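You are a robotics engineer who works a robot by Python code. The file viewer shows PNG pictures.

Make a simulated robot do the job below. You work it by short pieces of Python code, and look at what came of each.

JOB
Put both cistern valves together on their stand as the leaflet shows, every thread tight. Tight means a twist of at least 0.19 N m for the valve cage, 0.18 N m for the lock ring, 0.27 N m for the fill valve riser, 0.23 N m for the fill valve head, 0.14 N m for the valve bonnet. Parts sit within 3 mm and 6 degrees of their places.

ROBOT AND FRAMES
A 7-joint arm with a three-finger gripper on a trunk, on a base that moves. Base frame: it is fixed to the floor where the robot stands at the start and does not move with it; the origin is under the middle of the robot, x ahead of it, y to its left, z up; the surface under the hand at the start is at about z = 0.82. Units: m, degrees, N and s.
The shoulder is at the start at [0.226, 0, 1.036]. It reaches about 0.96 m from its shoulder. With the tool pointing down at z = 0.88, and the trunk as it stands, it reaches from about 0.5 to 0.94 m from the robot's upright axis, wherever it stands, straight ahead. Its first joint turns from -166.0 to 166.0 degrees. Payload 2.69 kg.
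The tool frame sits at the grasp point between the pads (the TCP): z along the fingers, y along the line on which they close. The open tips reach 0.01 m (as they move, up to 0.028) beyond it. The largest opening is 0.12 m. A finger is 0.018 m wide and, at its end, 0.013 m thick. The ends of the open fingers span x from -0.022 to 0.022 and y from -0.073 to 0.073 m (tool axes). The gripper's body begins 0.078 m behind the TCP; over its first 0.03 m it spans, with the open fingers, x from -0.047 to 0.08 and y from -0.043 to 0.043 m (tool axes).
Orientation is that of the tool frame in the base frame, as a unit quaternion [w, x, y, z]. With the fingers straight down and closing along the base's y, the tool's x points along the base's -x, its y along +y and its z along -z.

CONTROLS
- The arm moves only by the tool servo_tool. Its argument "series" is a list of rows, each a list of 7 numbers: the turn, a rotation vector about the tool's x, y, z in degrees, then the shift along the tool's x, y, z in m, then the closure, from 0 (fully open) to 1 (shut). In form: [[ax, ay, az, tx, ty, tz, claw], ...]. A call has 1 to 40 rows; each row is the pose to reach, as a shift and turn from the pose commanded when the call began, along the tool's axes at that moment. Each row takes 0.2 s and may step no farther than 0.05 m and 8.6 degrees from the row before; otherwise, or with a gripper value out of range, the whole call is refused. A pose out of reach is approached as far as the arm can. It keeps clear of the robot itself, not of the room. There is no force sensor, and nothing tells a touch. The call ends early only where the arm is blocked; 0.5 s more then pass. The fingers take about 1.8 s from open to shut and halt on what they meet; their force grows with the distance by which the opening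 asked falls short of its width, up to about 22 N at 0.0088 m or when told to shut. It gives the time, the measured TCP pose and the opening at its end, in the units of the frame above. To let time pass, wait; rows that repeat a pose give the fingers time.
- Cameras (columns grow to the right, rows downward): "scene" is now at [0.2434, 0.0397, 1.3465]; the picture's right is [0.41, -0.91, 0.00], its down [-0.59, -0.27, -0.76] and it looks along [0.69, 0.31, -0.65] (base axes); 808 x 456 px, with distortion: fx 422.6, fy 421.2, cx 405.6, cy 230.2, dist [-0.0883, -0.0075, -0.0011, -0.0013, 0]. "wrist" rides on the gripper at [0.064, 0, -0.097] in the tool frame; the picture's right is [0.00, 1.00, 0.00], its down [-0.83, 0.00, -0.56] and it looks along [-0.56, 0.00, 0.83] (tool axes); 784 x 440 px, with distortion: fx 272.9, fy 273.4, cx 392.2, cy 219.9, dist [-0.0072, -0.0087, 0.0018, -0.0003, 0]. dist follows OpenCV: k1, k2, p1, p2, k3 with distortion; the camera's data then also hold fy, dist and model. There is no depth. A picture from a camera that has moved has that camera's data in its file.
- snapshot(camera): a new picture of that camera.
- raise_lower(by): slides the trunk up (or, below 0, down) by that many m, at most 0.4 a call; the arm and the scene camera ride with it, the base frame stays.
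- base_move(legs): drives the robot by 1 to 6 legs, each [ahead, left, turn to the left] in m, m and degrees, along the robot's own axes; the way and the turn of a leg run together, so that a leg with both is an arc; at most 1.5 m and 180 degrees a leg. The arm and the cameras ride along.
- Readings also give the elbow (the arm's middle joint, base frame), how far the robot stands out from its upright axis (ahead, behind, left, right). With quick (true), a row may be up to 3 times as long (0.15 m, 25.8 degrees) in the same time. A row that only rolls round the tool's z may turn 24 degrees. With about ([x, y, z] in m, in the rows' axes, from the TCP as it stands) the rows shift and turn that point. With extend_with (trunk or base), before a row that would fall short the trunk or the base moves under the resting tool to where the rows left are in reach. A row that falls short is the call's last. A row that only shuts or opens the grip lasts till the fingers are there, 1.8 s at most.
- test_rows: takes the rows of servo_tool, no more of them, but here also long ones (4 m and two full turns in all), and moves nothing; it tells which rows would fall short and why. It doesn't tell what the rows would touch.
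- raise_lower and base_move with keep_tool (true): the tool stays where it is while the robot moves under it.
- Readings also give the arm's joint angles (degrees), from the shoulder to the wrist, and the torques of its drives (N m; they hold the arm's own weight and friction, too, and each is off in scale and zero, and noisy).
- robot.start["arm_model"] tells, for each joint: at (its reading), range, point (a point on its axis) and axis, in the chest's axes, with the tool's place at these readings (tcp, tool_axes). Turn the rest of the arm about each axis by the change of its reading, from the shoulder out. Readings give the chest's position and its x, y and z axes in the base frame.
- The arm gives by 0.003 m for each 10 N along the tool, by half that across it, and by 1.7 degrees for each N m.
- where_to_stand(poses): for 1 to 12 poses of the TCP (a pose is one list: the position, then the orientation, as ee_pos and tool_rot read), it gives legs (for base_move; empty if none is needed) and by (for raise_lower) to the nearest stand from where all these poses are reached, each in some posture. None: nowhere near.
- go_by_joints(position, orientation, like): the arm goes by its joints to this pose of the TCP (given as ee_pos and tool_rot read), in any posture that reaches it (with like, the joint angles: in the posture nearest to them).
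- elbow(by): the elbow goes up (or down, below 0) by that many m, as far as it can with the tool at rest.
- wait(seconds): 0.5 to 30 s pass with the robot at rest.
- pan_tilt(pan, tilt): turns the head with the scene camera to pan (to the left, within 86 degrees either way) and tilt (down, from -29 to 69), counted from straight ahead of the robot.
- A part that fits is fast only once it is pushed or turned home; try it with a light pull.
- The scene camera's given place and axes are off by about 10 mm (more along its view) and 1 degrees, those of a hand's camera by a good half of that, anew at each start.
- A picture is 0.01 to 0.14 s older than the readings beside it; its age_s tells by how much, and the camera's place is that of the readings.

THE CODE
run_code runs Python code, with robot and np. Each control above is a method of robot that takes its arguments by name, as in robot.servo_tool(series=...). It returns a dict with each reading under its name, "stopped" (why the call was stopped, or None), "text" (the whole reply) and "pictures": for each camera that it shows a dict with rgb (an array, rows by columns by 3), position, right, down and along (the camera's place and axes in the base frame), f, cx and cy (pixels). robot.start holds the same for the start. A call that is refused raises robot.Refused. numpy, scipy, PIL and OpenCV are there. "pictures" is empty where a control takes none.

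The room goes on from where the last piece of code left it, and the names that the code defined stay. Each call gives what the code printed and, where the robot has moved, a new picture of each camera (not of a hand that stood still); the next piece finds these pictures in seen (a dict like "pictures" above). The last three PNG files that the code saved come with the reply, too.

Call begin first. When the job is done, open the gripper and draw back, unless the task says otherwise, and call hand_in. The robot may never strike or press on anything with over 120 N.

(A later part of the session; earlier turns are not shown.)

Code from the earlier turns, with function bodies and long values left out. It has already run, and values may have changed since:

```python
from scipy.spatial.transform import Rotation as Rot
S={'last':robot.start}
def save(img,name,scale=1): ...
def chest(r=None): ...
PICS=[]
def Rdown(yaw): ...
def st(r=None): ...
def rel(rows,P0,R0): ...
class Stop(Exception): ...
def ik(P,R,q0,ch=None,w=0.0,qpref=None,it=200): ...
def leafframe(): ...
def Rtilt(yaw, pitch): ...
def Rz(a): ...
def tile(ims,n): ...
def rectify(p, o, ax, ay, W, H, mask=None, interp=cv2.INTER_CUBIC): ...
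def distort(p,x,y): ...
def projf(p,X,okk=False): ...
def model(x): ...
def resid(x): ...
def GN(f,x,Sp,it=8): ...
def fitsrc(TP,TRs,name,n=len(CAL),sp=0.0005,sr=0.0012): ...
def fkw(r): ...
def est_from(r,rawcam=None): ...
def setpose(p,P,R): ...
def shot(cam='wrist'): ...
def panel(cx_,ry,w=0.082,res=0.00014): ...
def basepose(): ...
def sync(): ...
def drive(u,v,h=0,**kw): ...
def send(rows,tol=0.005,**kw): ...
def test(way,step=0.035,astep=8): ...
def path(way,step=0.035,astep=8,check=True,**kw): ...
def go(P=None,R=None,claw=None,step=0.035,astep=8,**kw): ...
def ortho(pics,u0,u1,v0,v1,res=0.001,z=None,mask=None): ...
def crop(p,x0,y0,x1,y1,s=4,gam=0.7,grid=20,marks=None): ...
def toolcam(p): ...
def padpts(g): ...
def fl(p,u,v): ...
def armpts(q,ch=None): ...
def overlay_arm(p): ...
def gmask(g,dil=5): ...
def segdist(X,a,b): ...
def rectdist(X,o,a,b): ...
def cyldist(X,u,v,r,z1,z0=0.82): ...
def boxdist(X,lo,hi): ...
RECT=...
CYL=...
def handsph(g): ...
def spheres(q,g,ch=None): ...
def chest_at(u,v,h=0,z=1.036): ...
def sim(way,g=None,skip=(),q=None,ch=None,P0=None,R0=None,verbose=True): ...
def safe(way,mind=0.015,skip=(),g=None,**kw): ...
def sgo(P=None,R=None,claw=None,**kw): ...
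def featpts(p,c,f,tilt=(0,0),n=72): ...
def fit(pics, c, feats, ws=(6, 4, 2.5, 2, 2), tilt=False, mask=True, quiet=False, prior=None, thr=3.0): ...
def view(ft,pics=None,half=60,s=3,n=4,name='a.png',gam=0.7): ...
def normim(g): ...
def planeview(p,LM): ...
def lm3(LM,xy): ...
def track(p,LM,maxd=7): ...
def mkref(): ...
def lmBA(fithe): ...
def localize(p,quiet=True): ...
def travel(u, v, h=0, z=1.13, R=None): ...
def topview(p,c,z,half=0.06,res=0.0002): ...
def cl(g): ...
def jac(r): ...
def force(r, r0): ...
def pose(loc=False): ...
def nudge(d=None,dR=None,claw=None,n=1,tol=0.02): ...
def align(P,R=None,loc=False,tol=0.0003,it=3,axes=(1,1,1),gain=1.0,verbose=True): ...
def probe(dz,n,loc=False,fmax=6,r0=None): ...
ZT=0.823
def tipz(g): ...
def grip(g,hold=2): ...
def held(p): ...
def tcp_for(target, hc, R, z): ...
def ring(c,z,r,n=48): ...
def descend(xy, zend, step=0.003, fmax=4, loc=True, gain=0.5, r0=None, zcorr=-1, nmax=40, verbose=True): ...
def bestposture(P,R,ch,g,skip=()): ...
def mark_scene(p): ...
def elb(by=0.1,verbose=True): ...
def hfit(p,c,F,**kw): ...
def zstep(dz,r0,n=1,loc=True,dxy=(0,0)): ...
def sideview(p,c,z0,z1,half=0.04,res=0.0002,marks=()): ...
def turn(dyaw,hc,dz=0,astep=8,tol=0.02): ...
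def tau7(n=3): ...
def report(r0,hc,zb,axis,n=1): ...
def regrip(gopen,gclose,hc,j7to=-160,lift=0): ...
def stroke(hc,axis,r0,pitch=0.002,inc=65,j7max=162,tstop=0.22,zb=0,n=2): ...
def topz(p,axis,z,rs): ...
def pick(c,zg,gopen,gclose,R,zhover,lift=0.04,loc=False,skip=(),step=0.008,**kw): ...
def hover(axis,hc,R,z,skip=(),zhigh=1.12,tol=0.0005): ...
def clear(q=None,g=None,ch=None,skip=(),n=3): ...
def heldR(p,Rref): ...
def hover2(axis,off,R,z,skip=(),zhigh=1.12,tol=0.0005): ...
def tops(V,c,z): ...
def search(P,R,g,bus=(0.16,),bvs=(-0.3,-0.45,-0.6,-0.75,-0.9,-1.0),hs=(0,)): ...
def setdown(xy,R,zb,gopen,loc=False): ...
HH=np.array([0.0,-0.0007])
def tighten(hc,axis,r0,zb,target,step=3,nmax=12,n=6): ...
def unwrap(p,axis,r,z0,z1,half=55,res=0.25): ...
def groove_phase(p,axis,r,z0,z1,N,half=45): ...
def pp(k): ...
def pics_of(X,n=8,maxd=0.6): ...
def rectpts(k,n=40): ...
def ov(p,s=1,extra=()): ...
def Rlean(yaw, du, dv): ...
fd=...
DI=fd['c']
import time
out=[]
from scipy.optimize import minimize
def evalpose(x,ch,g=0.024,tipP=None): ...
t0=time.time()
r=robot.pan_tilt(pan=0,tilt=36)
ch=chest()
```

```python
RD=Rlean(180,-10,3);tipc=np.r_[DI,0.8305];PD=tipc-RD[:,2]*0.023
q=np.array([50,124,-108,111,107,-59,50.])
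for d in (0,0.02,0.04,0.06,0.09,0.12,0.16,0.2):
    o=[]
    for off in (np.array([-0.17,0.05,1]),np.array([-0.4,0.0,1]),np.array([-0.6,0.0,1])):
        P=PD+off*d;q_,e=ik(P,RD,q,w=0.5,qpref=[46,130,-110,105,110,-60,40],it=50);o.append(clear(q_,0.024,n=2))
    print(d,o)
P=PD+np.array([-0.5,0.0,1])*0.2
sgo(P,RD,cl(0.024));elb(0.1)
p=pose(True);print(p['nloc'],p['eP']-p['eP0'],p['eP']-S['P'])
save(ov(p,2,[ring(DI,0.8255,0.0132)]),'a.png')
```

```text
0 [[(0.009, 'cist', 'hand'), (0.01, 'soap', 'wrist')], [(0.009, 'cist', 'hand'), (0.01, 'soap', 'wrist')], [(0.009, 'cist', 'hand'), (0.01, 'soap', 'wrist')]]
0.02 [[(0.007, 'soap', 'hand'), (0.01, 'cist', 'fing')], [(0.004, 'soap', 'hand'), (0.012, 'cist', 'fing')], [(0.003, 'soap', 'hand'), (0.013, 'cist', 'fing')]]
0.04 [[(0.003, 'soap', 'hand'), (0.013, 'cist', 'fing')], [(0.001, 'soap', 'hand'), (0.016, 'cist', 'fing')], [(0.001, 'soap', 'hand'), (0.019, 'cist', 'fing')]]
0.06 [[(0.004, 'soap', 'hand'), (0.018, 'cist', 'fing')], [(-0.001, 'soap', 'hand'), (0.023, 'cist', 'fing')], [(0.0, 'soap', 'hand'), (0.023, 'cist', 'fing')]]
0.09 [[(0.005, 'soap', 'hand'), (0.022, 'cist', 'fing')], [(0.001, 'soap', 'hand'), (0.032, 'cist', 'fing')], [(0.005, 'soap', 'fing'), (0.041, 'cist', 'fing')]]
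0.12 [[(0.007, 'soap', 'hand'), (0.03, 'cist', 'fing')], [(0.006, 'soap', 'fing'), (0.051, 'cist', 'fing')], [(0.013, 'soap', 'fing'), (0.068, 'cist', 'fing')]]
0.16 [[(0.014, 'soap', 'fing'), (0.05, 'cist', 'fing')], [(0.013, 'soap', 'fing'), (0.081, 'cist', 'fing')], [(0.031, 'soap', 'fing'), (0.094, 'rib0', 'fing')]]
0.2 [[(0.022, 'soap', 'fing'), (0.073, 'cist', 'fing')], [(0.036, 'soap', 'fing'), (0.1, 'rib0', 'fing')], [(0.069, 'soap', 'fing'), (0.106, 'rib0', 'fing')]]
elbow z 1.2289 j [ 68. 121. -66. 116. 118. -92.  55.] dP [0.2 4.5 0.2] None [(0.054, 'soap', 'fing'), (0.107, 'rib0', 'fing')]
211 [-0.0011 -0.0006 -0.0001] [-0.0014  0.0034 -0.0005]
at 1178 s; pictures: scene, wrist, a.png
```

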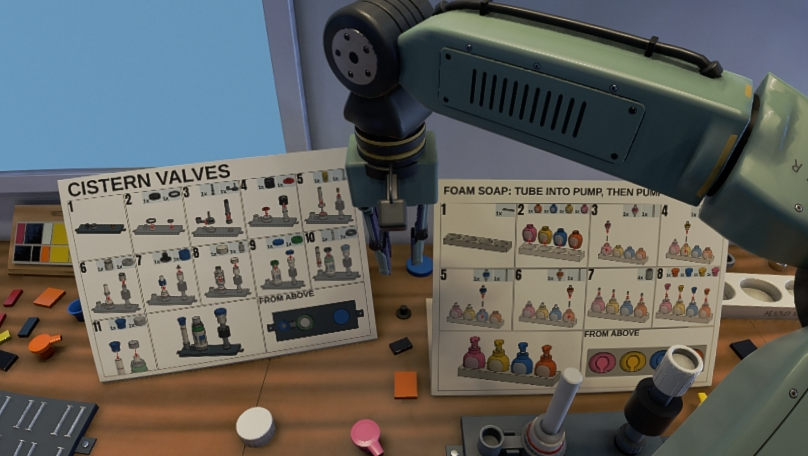

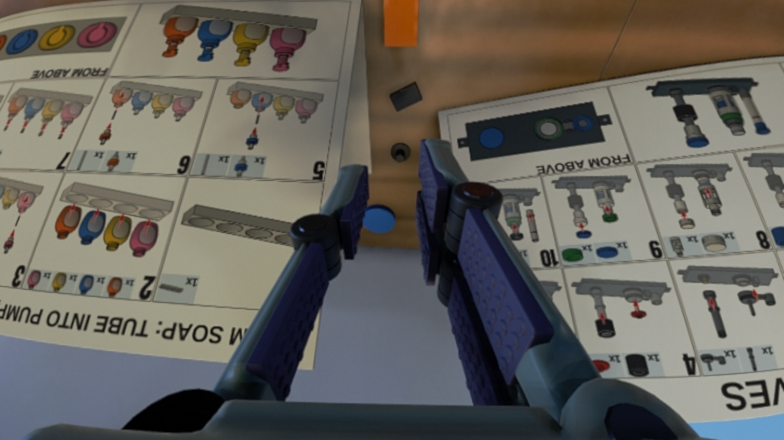

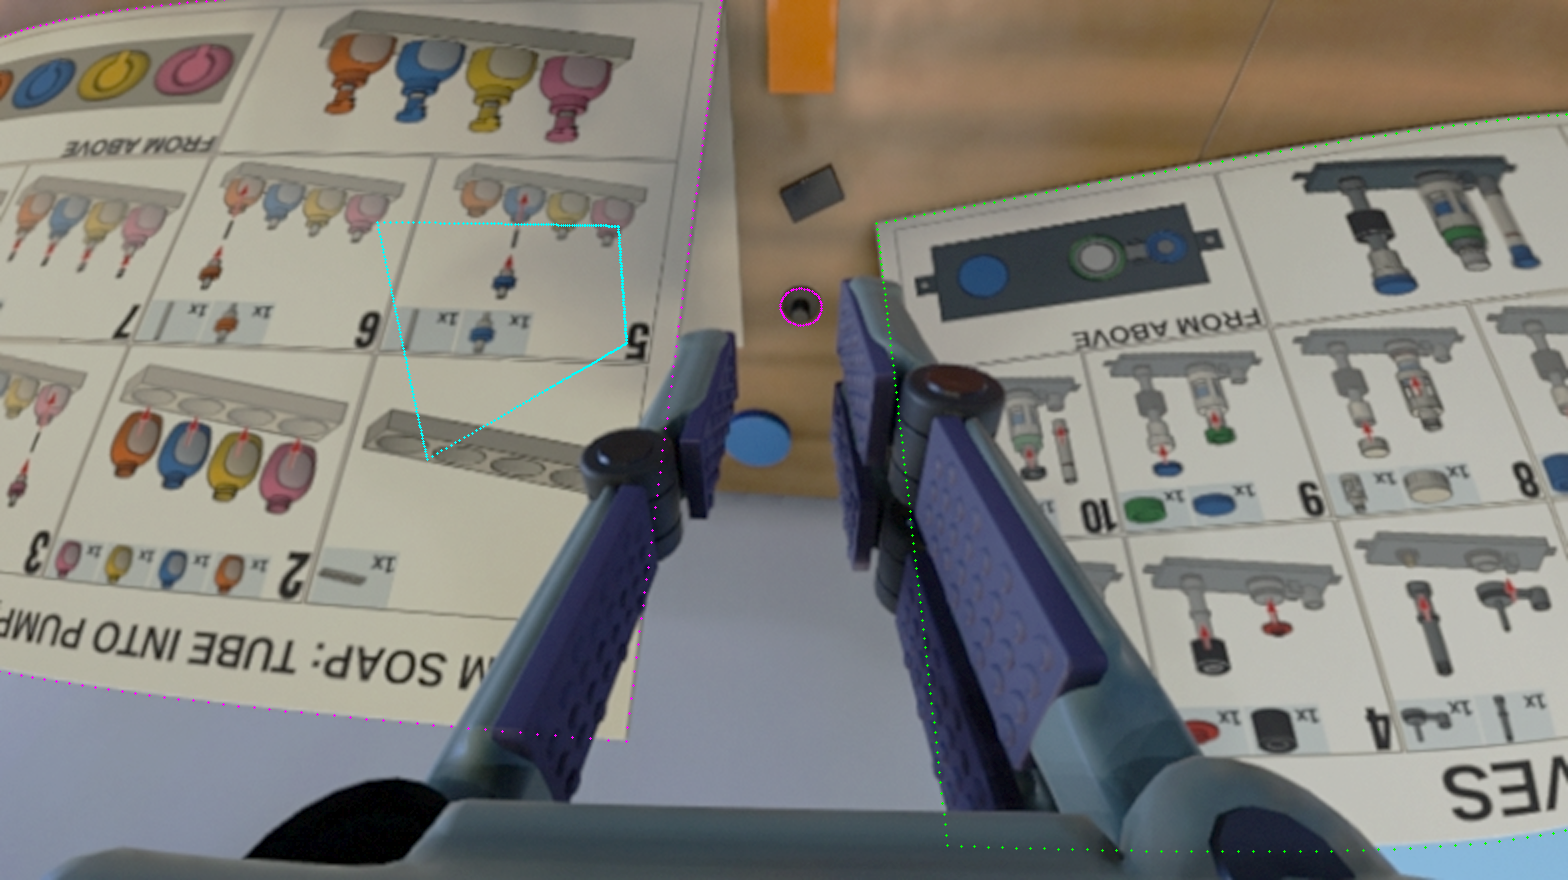

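```python
def clr(P,R,g=0.024):
    q_,e=ik(P,R,S['last']['joint angles'],w=0.5,qpref=[46,130,-110,105,110,-60,40],it=45);return clear(q_,g,n=2)
WAY=[]
for d in (0.16,0.12,0.09,0.06,0.04,0.025,0.012,0):
    best=None
    for dv in (np.arange(0,0.031,0.003) if d>0.011 else [0]):
        if dv>d*0.4+1e-9: break
        P=PD+[-0.35*d if d>0.02 else -0.17*d,dv,d];c=clr(P,RD);sc=min(c[0][0],0.022)-dv*0.01
        if best is None or sc>best[0]: best=(sc,P,c,dv)
    WAY.append(best[1]);print(d,best[3],best[2])
def follow(W,R,loc=True):
    for P in W:
        p=pose(loc);off=S['P']-p['eP'];dR=R@p['eR'].T
        go(P+off,dR@S['R'],step=0.012);p=pose(loc)
        print('at',p['eP'].round(4),'err',((p['eP']-P)*1e3).round(1),'n',p['nloc'] if loc else '',clear(n=2),np.round(S['last']['joint angles']))
    return p
p=follow(WAY[:4],RD)
ps=shot('scene');save(crop(ps,280,100,540,400,4),'a.png')
```

```text
0.16 0.012 [(0.024, 'soap', 'fing'), (0.07, 'cist', 'fing')]
0.12 0.018000000000000002 [(0.024, 'soap', 'fing'), (0.037, 'cist', 'fing')]
0.09 0.018000000000000002 [(0.016, 'cist', 'fing'), (0.017, 'soap', 'hand')]
0.06 0.012 [(0.011, 'soap', 'hand'), (0.012, 'cist', 'fing')]
0.04 0.006 [(0.007, 'soap', 'hand'), (0.01, 'cist', 'fing')]
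0.025 0.006 [(0.008, 'cist', 'fing'), (0.008, 'soap', 'hand')]
0.012 0.0 [(0.009, 'soap', 'wrist'), (0.01, 'cist', 'fing')]
0 0 [(0.009, 'cist', 'hand'), (0.01, 'soap', 'wrist')]
at [ 0.7777 -0.5503  1.0138] err [ 1.3 -4.2  0.7] n 68 [(0.02, 'soap', 'fing'), (0.071, 'cist', 'fing')] [ 59. 113. -72. 112. 108. -94.  56.]
at [ 0.7903 -0.5408  0.9725] err [-0.  -0.8 -0.7] n 31 [(0.023, 'soap', 'fing'), (0.037, 'cist', 'fing')] [ 57. 110. -76. 113. 103. -91.  58.]
at [ 0.8006 -0.5401  0.9426] err [-0.2 -0.  -0.5] n 0 [(0.016, 'cist', 'fing'), (0.017, 'soap', 'hand')] [ 56. 108. -80. 113. 100. -89.  59.]
at [ 0.8121 -0.5433  0.912 ] err [ 0.8  2.7 -1.2] n 0 [(0.008, 'cist', 'fing'), (0.015, 'soap', 'hand')] [ 55. 106. -84. 112.  97. -86.  58.]
at 1183 s; pictures: scene, wrist, a.png
```

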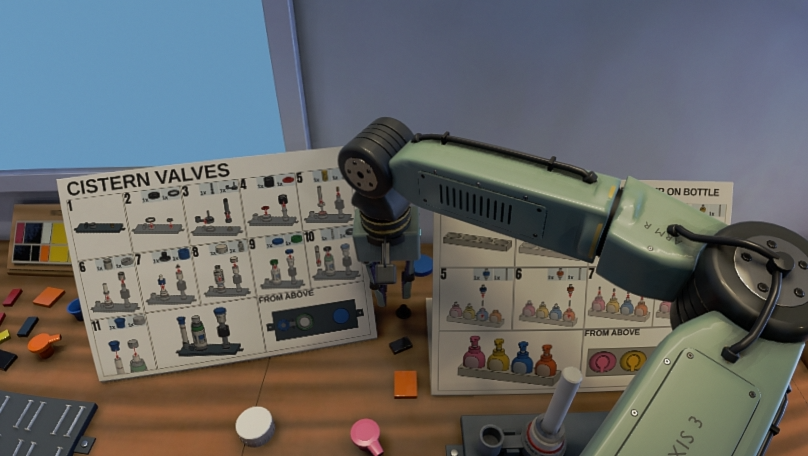

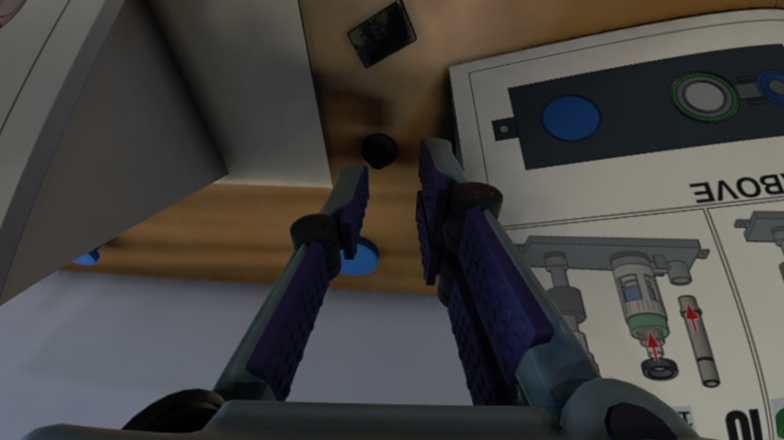

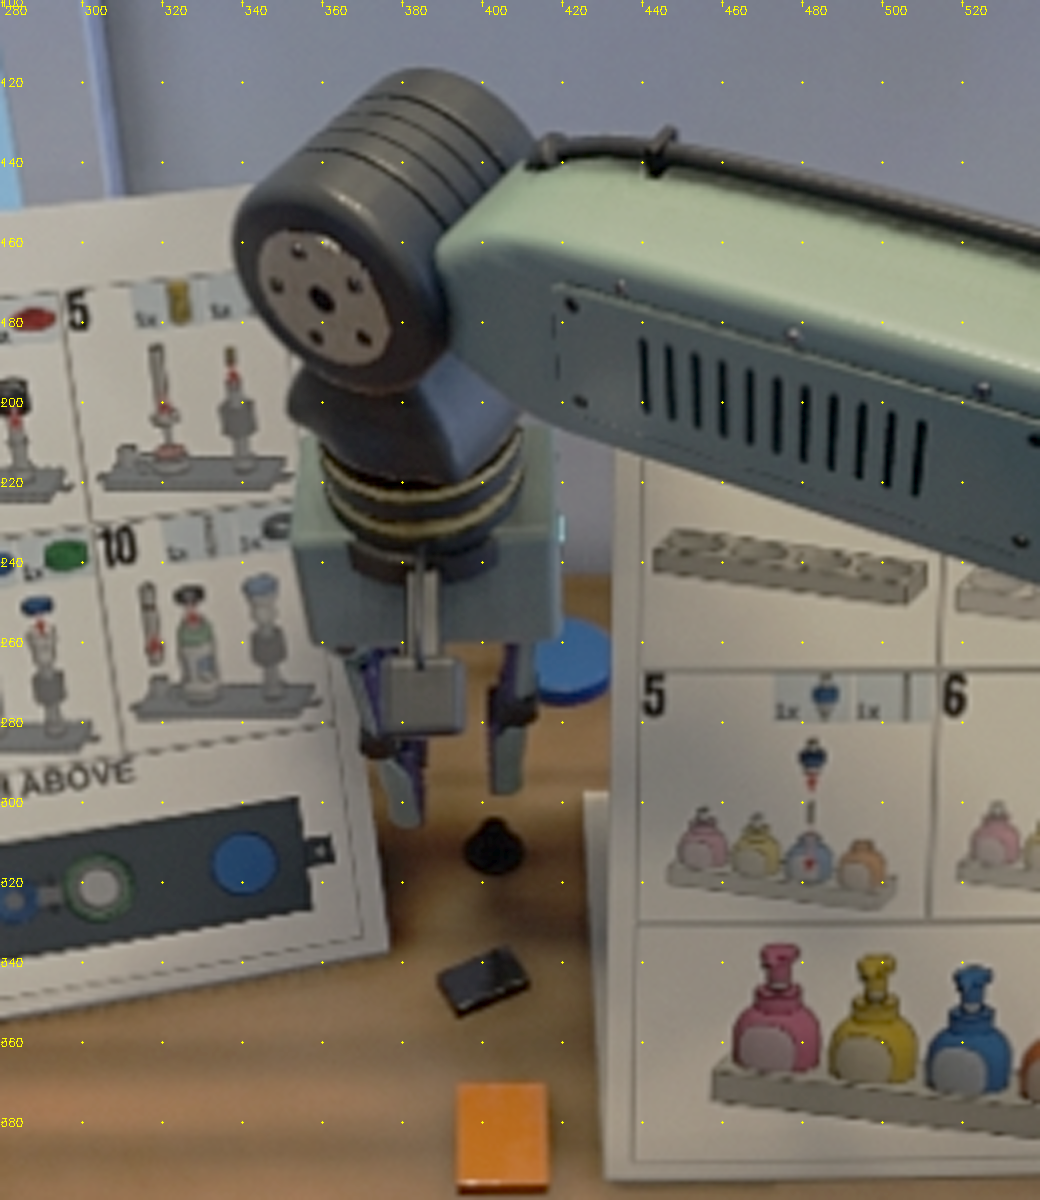

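```python
def allclear(q,g):
    X,r,nm=spheres(q,g);nm=np.array(nm);o={}
    for k in ('soap','cist'):
        d=rectdist(X,*RECT[k])-r
        for n_ in set(nm): o[k,str(n_)]=round(float(d[nm==n_].min()),3)
    for k,v in CYL.items():
        d=cyldist(X,*v)-r;o[k,str(nm[d.argmin()])]=round(float(d.min()),3)
    return sorted([(v,k) for k,v in o.items()])[:6]
for j2 in (95,100,106,115):
    q,e=ik(PD,RD,S['last']['joint angles'],w=0.5,qpref=[50,j2,-90,110,95,-80,58],it=80);print(q.round(0),allclear(q,0.024))
fd2=fit([p],DI,[('top',0.8235,0.0132,''),('top',0.8376,0.0057,'')],mask=False,ws=(6,4,2,2),thr=1.5)
view(fd2,half=40,s=8,gam=0.45)
```

```text
[ 54. 101. -90. 111.  90. -83.  56.] [(0.009, ('cist', 'hand')), (0.01, ('cist', 'fing')), (0.01, ('soap', 'wrist')), (0.016, ('soap', 'fore')), (0.017, ('soap', 'hand')), (0.027, ('fill', 'elbow'))]
[ 54. 103. -91. 111.  92. -81.  56.] [(0.009, ('cist', 'hand')), (0.01, ('cist', 'fing')), (0.01, ('soap', 'wrist')), (0.016, ('soap', 'fore')), (0.017, ('soap', 'hand')), (0.037, ('fill', 'elbow'))]
[ 54. 105. -93. 111.  93. -79.  56.] [(0.009, ('cist', 'hand')), (0.01, ('cist', 'fing')), (0.01, ('soap', 'wrist')), (0.017, ('soap', 'fore')), (0.017, ('soap', 'hand')), (0.048, ('cist', 'wrist'))]
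[ 54. 108. -95. 111.  95. -76.  56.] [(0.009, ('cist', 'hand')), (0.01, ('cist', 'fing')), (0.01, ('soap', 'wrist')), (0.017, ('soap', 'fore')), (0.017, ('soap', 'hand')), (0.048, ('cist', 'wrist'))]
c [ 0.8359 -0.5583] tilt  [('top', 0.8235, 0.0132), ('top', 0.8376, 0.0057)] med px 0.20 n 138
at 1183 s; pictures: a.png
```

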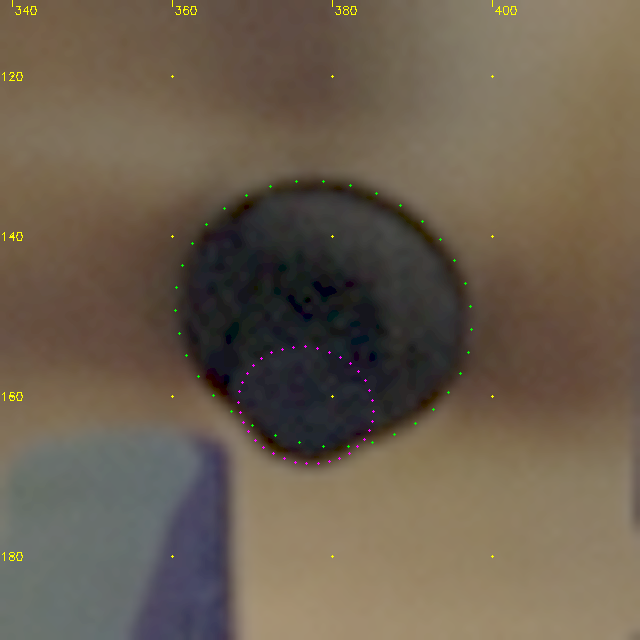

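```python
dd=np.r_[fd2['c']-DI,0]
p=follow([WAY[4]+dd,WAY[5]+dd*0.5,WAY[6]+dd],RD,loc=False)
fd2=fit([p],fd2['c'],[('top',0.8235,0.0132,''),('top',0.8376,0.0057,'')],mask=False,ws=(4,2,2),thr=1.5)
view(fd2,half=60,s=6,gam=0.45);print(allclear(S['last']['joint angles'],0.024))
ps=shot('scene');save(crop(ps,300,140,500,360,4),'b.png')
```

```text
at [ 0.8173 -0.5509  0.8939] err [-0.7  0.2  0.8] n  [(0.008, 'soap', 'hand'), (0.01, 'cist', 'fing')] [ 56. 105. -86. 112.  95. -85.  57.]
at [ 0.8218 -0.5532  0.8797] err [-1.6 -1.6  1.6] n  [(0.006, 'soap', 'hand'), (0.008, 'cist', 'fing')] [ 55. 104. -88. 112.  94. -84.  57.]
at [ 0.8306 -0.5562  0.8644] err [ 0.7  0.9 -0.7] n  [(0.008, 'cist', 'fing'), (0.011, 'soap', 'wrist')] [ 54. 103. -89. 110.  92. -83.  56.]
c [ 0.8357 -0.5589] tilt  [('top', 0.8235, 0.0132), ('top', 0.8376, 0.0057)] med px 0.40 n 142
[(0.008, ('cist', 'fing')), (0.011, ('soap', 'wrist')), (0.012, ('soap', 'hand')), (0.014, ('cist', 'hand')), (0.022, ('soap', 'fore')), (0.038, ('fill', 'elbow'))]
at 1185 s; pictures: scene, wrist, a.png, b.png
```

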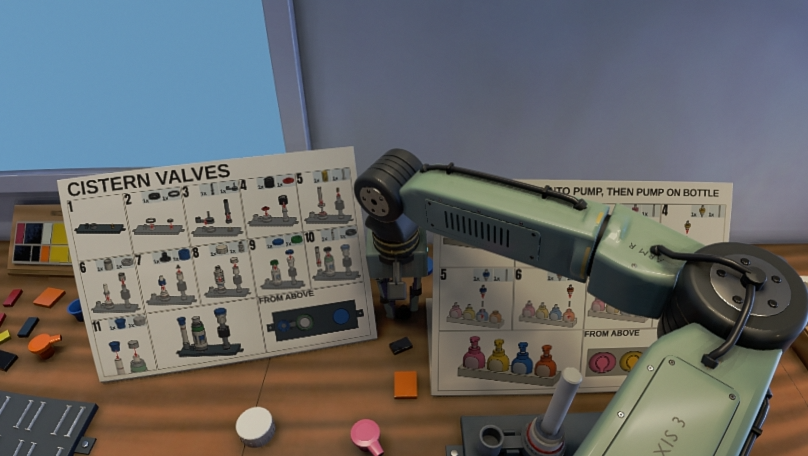

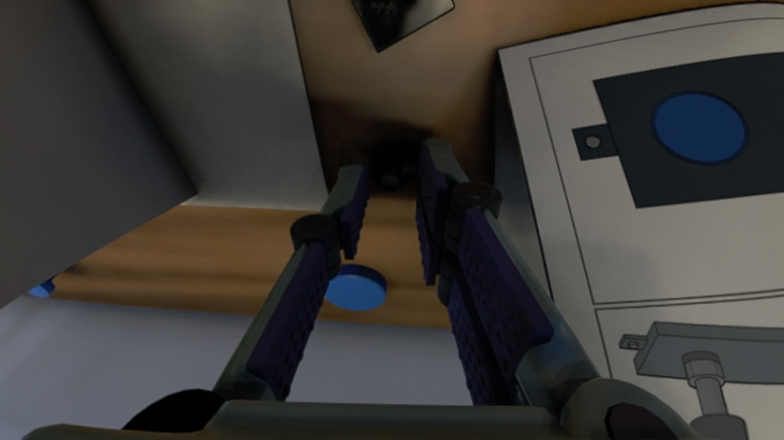

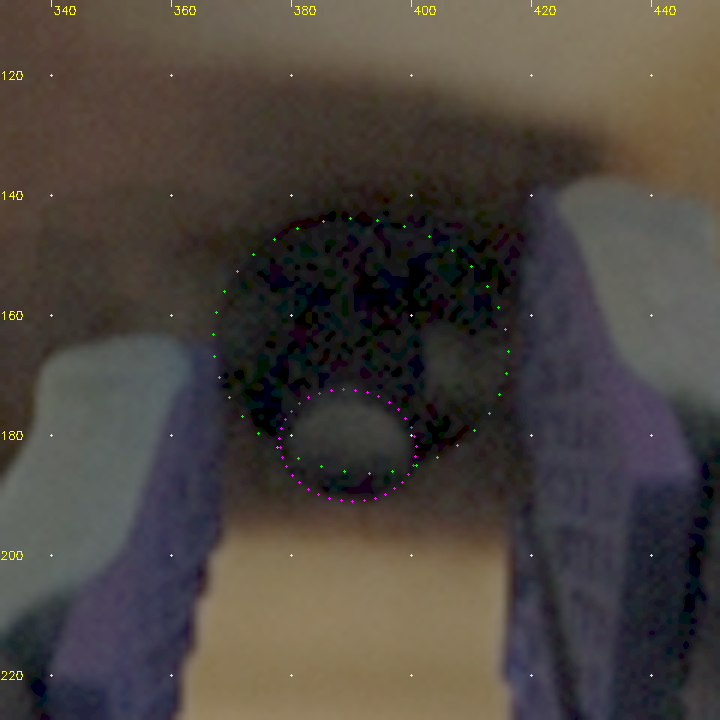

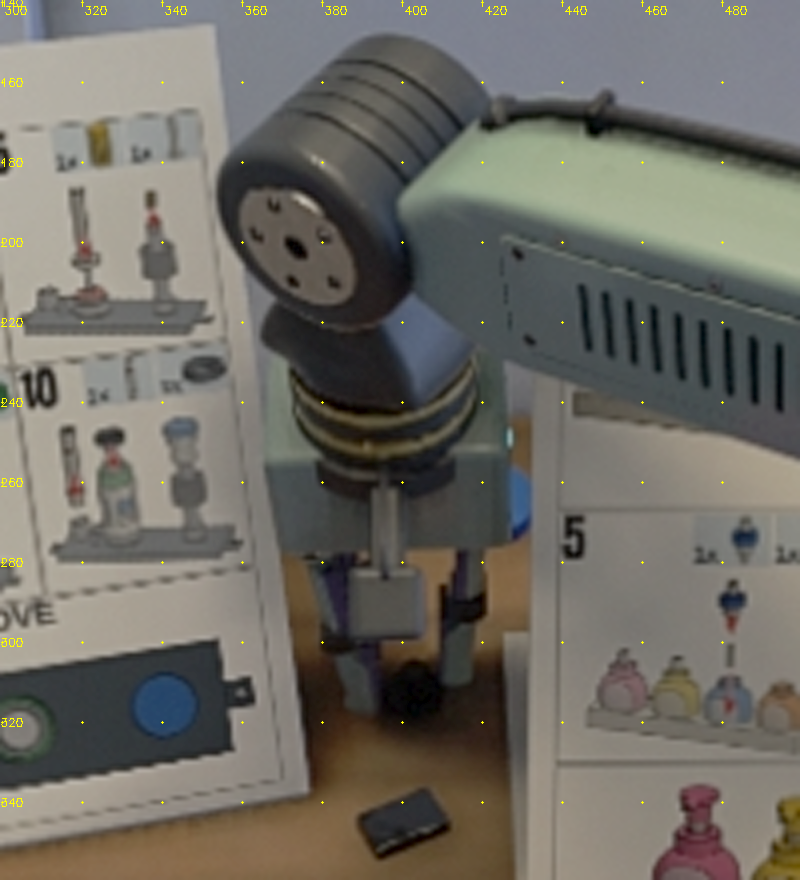

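```python
PD2=PD+np.r_[fd2['c']-DI,0];r0=S['last']
p=follow([PD2+[-0.001,0,0.005],PD2],RD,loc=False);print(force(S['last'],r0).round(1))
pa=p
grip(0.004);pb=pose()
nudge([-0.002,0,0.012],n=3);pc=pose();print(S['last']['finger_gap'],pc['eP'])
save(tile([crop(a,332,120,452,240,4,0.4) for a in (pa,pb,pc)],3),'a.png')
ps=shot('scene');save(crop(ps,340,240,460,360,6,0.5),'b.png')
```

```text
at [ 0.8311 -0.5573  0.857 ] err [ 0.4  0.4 -1.1] n  [(0.009, 'cist', 'fing'), (0.01, 'soap', 'wrist')] [ 54. 102. -90. 111.  91. -83.  56.]
at [ 0.8319 -0.5581  0.8532] err [ 0.2 -0.3  0.1] n  [(0.01, 'cist', 'hand'), (0.01, 'soap', 'wrist')] [ 54. 102. -90. 110.  91. -82.  57.]
[ 0.6 -0.  -1.1]
gap 0.0109
0.0109 [ 0.8304 -0.5571  0.8656]
at 1190 s; pictures: scene, wrist, a.png, b.png
```

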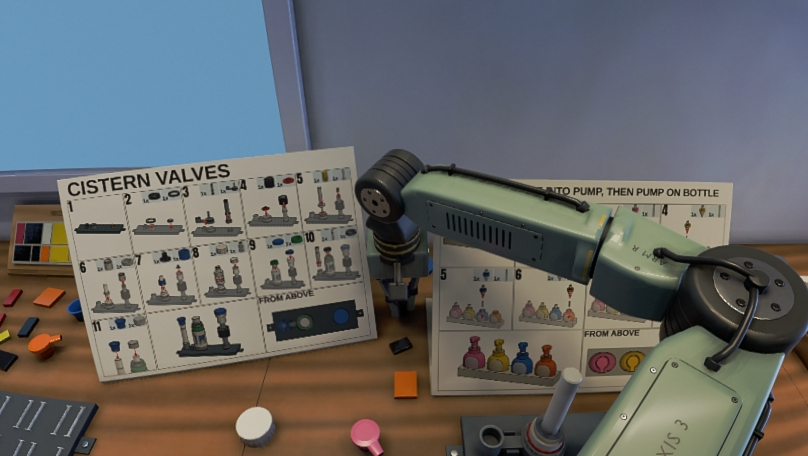

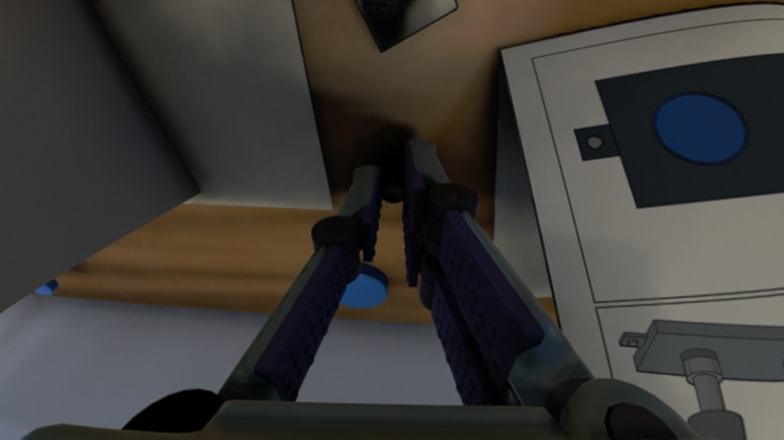

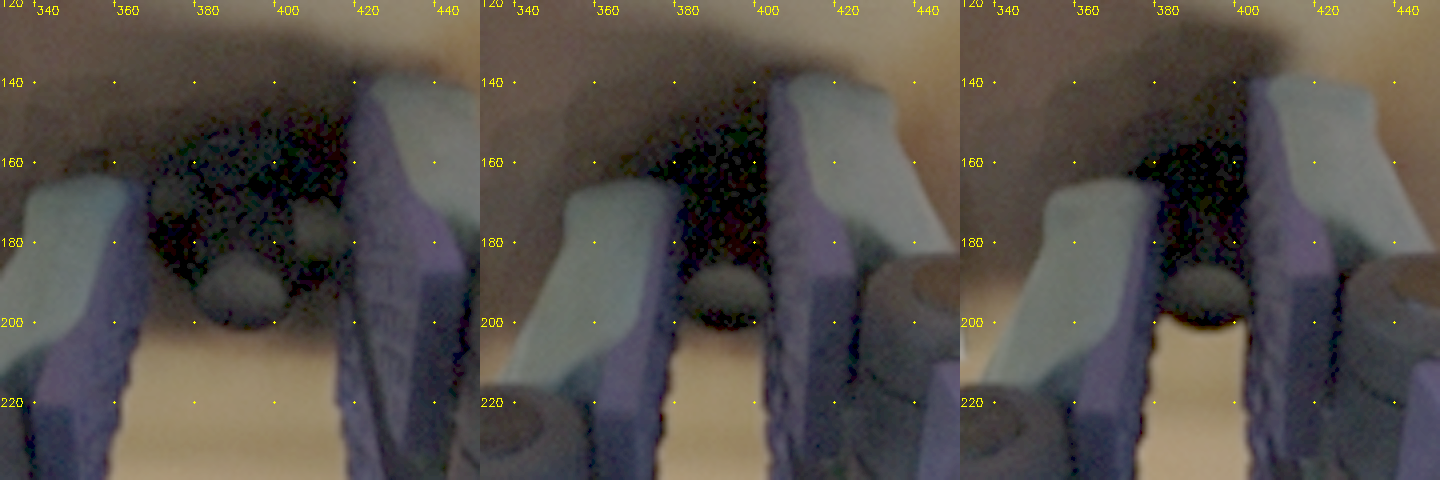

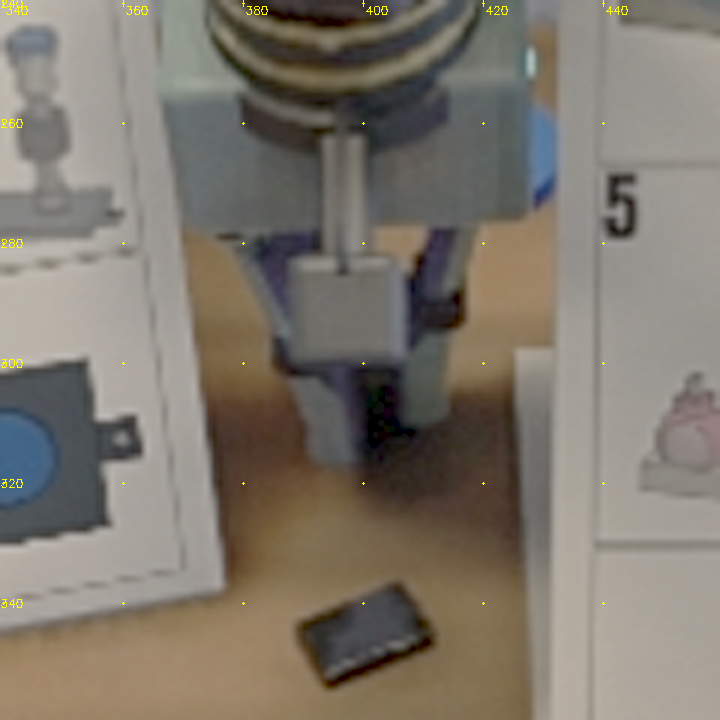

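```python
b=np.array([0,0.002,0])
p=follow([WAY[5]+b,WAY[4]+b,WAY[3]+b,WAY[2]+b,WAY[1]+b,WAY[0]+b],RD,loc=False)
sgo([0.70,-0.55,1.08],RD)
sgo([0.66,-0.5,1.10],Rdown(180))
p=pose(True);save(crop(p,332,120,452,240,7,0.45),'a.png');st()
ps=shot('scene');uv=projf(ps,S['P']+[0,0,-0.02])[0];save(crop(ps,uv[0]-50,uv[1]-50,uv[0]+50,uv[1]+50,8,0.5),'b.png')
```

```text
at [ 0.8237 -0.5502  0.8793] err [ 0.1 -0.2  1.2] n  [(0.009, 'cist', 'fing'), (0.01, 'soap', 'hand')] [ 54. 103. -88. 111.  94. -84.  57.]
at [ 0.8193 -0.5503  0.8927] err [ 1.  -0.3 -0.4] n  [(0.008, 'soap', 'hand'), (0.015, 'cist', 'fing')] [ 55. 104. -86. 112.  94. -85.  58.]
at [ 0.8109 -0.544   0.9126] err [-0.5  0.  -0.5] n  [(0.013, 'soap', 'hand'), (0.016, 'cist', 'fing')] [ 55. 107. -84. 112.  98. -86.  58.]
at [ 0.8012 -0.5397  0.9414] err [ 0.4 -1.7 -1.7] n  [(0.018, 'soap', 'hand'), (0.02, 'cist', 'fing')] [ 55. 108. -80. 112. 101. -89.  58.]
at [ 0.7885 -0.5364  0.9765] err [-1.8  1.6  3.4] n  [(0.032, 'soap', 'fing'), (0.041, 'cist', 'fing')] [ 57. 110. -76. 113. 104. -91.  59.]
at [ 0.7775 -0.546   1.0115] err [ 1.2 -2.  -1.6] n  [(0.031, 'soap', 'fing'), (0.071, 'cist', 'fing')] [ 58. 110. -70. 112. 106. -97.  58.]
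t 1198.6 P [ 0.6616 -0.4998  1.097 ] yaw 179.9 zax [-0.006  0.002 -1.   ] gap 0.0109 stop None
   j [59.0, 116.9, -56.5, 113.8, 129.8, -105.5, 68.4] tau [0.54, 10.97, 8.0, -3.77, 0.4, 0.02, 0.08] base [ 0.1   -0.551] -0.4 elb [ 0.511 -0.809  1.215] trunk [-0.611, 0.002]
at 1199 s; pictures: scene, wrist, a.png, b.png
```

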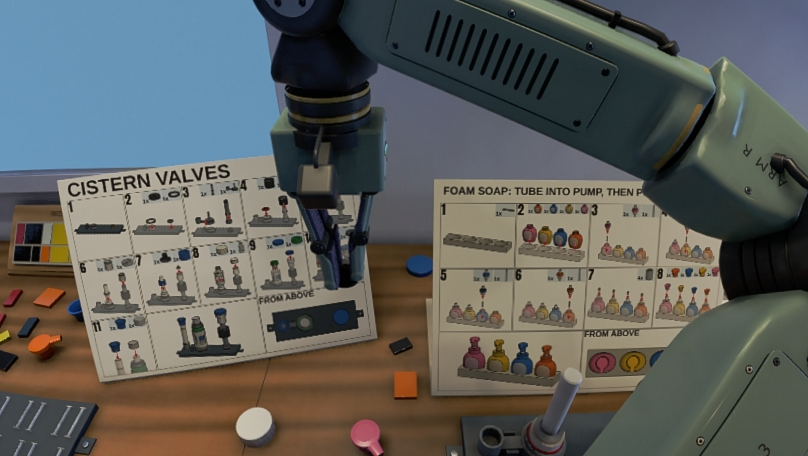

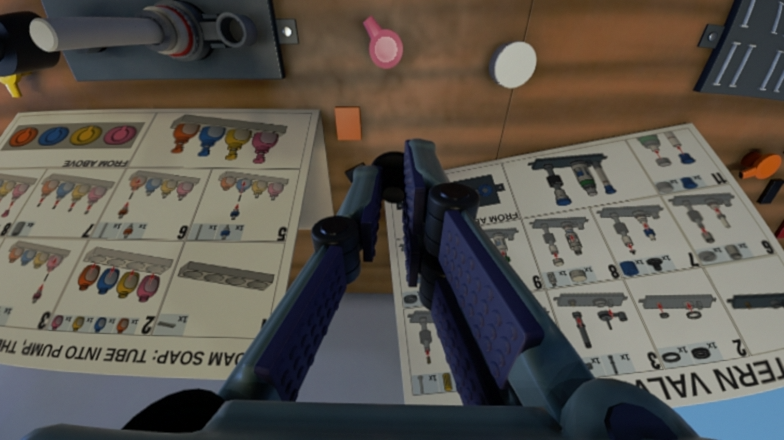

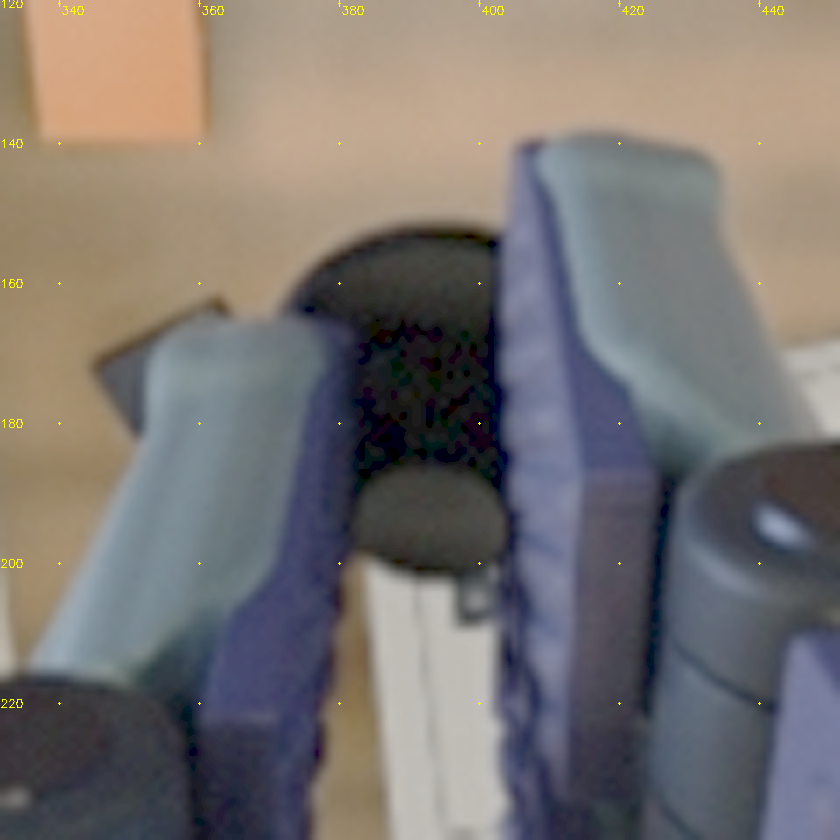

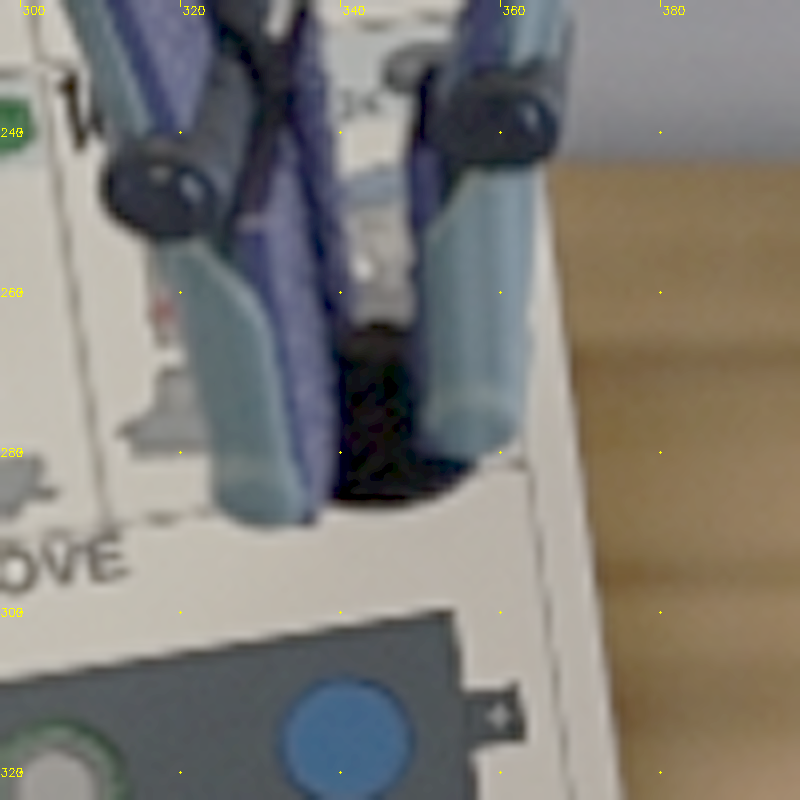

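```python
travel(0.03,-1.15,R=Rdown(180))
r=robot.pan_tilt(pan=12,tilt=40);S['last']=r
p=pose()
h=held(p)
# knob top and disc rim in the held frame, for both possible tilts
for tl in (0,5,10):
    Rt=Rot.from_euler('y',tl,degrees=True).as_matrix()
    top=np.array([0.0012,-0.0007,-0.016])
    pts=[top+ring([0,0],0,0.0057)@Rt.T, top+ring([0,0],-0.0146,0.0125)@Rt.T, top+ring([0,0],-0.012,0.0125)@Rt.T]
    print(tl,[ (projf(h,a)[:,1].min().round(1),projf(h,a)[:,1].max().round(1),projf(h,a)[:,0].mean().round(1)) for a in pts])
save(crop(p,352,130,432,220,9,0.45,grid=10),'a.png')
```

```text
t 1205.8 P [ 0.612  -1.0475  1.1281] yaw 179.5 zax [-0.001 -0.004 -1.   ] gap 0.0109 stop None
   j [48.2, 119.8, -58.0, 105.0, 129.1, -108.6, 71.8] tau [0.92, 11.86, 8.73, -3.88, 0.4, 0.02, 0.07] base [ 0.03  -1.141] -0.9 elb [ 0.477 -1.359  1.231] trunk [-0.611, 0.002]
0 [(np.float64(178.5), np.float64(200.5), np.float64(393.1)), (np.float64(152.3), np.float64(197.8), np.float64(393.5)), (np.float64(154.2), np.float64(200.2), np.float64(393.4))]
5 [(np.float64(178.1), np.float64(201.0), np.float64(393.1)), (np.float64(154.1), np.float64(200.8), np.float64(393.5)), (np.float64(155.6), np.float64(203.0), np.float64(393.4))]
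10 [(np.float64(177.7), np.float64(201.5), np.float64(393.1)), (np.float64(156.2), np.float64(203.9), np.float64(393.4)), (np.float64(157.3), np.float64(205.7), np.float64(393.4))]
at 1207 s; pictures: scene, wrist, a.png
```

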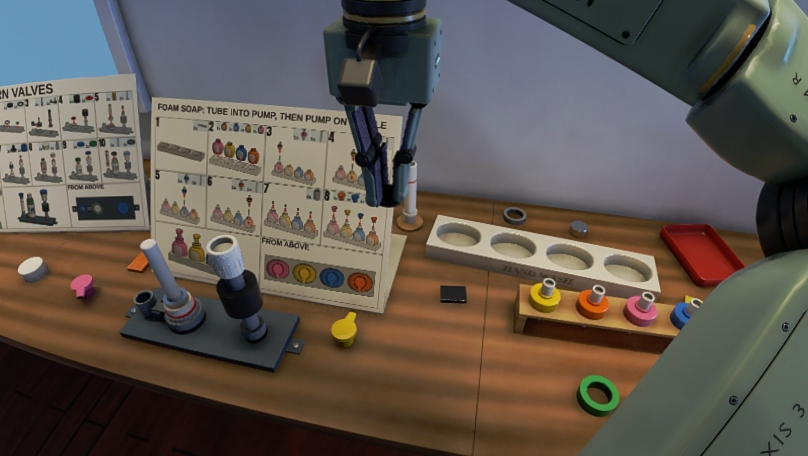

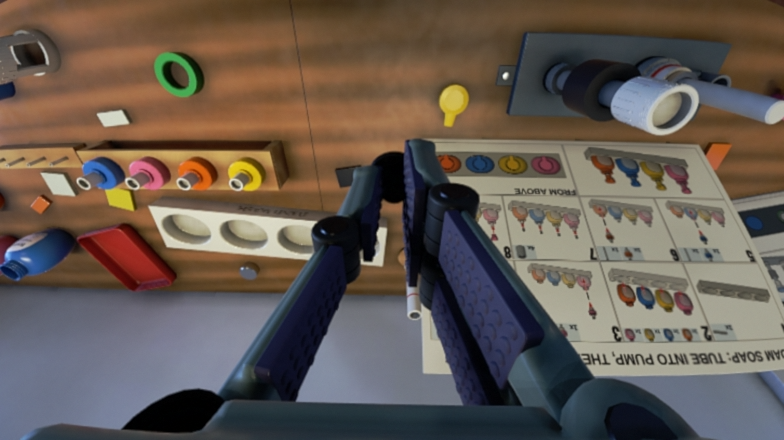

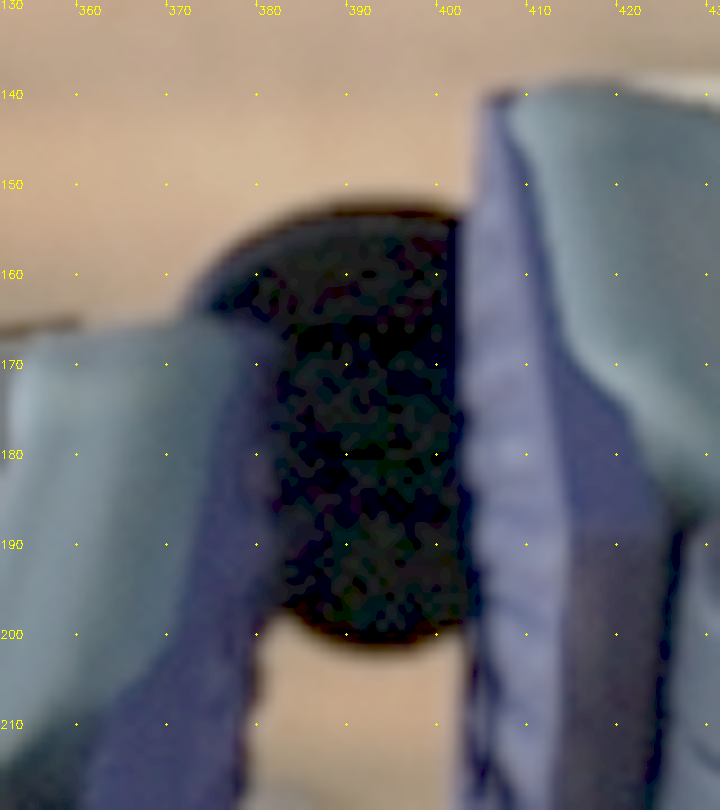

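```python
TMP=np.array([0.635,-1.11])
p=setdown(TMP,Rdown(180),-0.0305,0.03)
pa=pose(True);nudge([0,0,0.03],n=3);V=[pose(True)]
sgo(None,Rdown(225));V.append(pose(True))
sgo([TMP[0]+0.03,TMP[1],0.88],Rdown(180));V.append(pose(True))
sgo([TMP[0]-0.03,TMP[1],0.865],Rdown(180));V.append(pose(True))
print([v['nloc'] for v in V+[pa]])
fd=fit(V+[pa],TMP,[('near',0.823,0.0125,'r'),('far',0.8255,0.0125,'zr'),('top',0.8376,0.0057,'zr')],ws=(4,3,2,2),thr=2)
view(fd,half=35,s=5,n=5,gam=0.45)
```

```text
z 0.8546 xy err [ 0.2 -1. ] lag [ 0.7 -0.8 -0.7] F [ 0.5  0.6 -1.2] n None
z 0.8546 xy err [ 0.2 -1. ] lag [ 0.7 -0.9  0.3] F [0.4 0.5 0.5] n None
z 0.8546 xy err [ 0.1 -1. ] lag [ 0.5 -0.8  1.3] F [-0.3 -0.2  6.3] n None
contact
gap 0.0295
[0, 0, 0, 0, 0]
c [ 0.6338 -1.1098] tilt  [('near', 0.823, np.float64(0.0129)), ('far', np.float64(0.8248), np.float64(0.0128)), ('top', np.float64(0.8398), np.float64(0.0053))] med px 0.41 n 674
at 1220 s; pictures: scene, wrist, a.png
```

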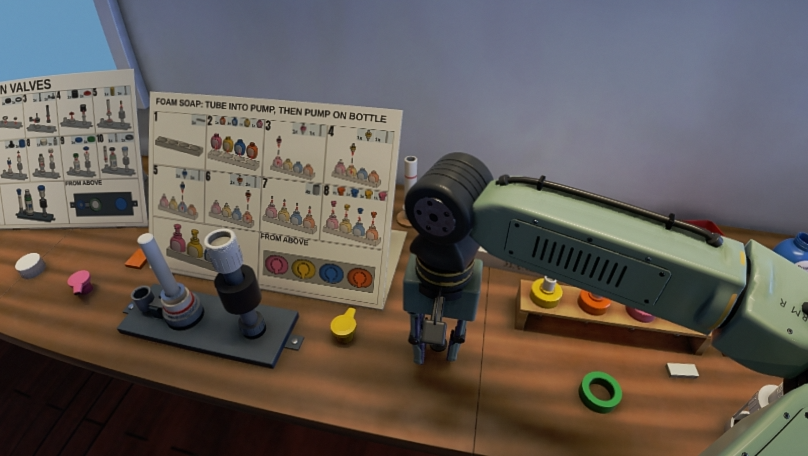

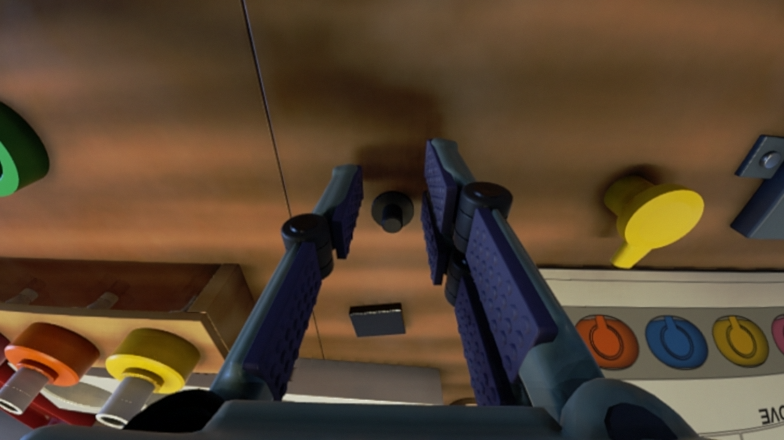

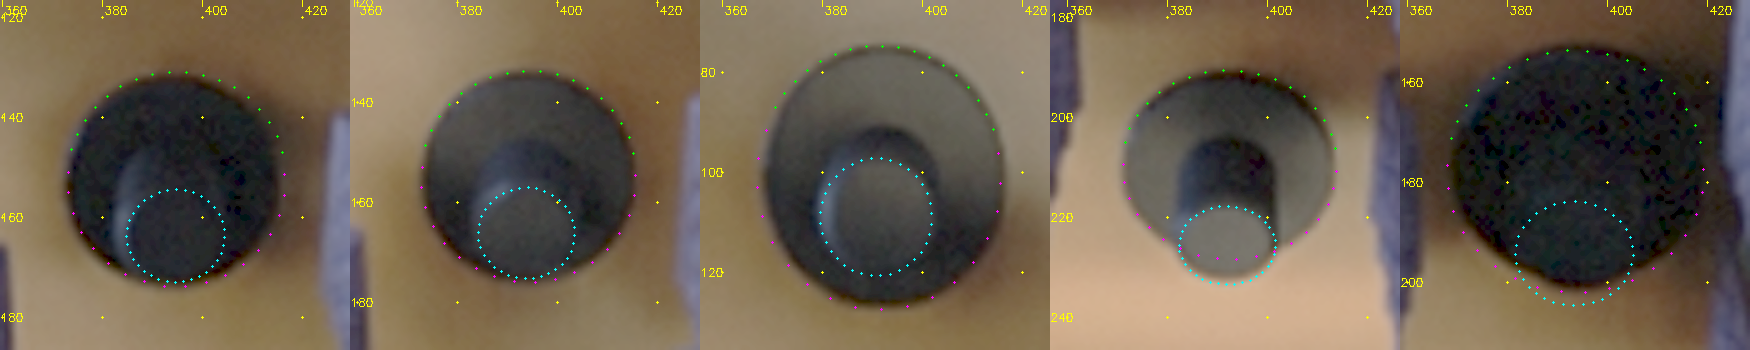

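```python
R=Rdown(180)
sgo([S['P'][0],S['P'][1],0.885],R,cl(0.024))
c=tcp_for(fd['c'],HH,R,0)[:2]
p0,p=pick(c,0.856,0.024,0.003,R,0.88)
zbD=ZT-p0['eP'][2]
hd=hfit(p,HH,[('near',zbD,0.0128,''),('top',zbD+0.0155,0.0055,'z')],ws=(3,2,2),thr=2)
view(hd,half=40,s=8,gam=0.45)
```

```text
z 0.8572 xy err [0.4 0.1] lag [-0.6 -0.5  2.5] F [ 0.1 -0.3  0.1] n None
z 0.8555 xy err [ 0.6 -0.2] lag [-0.2 -0.7  2. ] F [ 0.3 -0.4 -0.8] n None
gap 0.0102
grasp z [ 0.6343 -1.1107  0.8552] gap 0.0102
c [ 0.0007 -0.001 ] tilt  [('near', np.float64(-0.0322), 0.0128), ('top', np.float64(-0.0167), 0.0055)] med px 0.19 n 106
at 1228 s; pictures: scene, wrist, a.png
```

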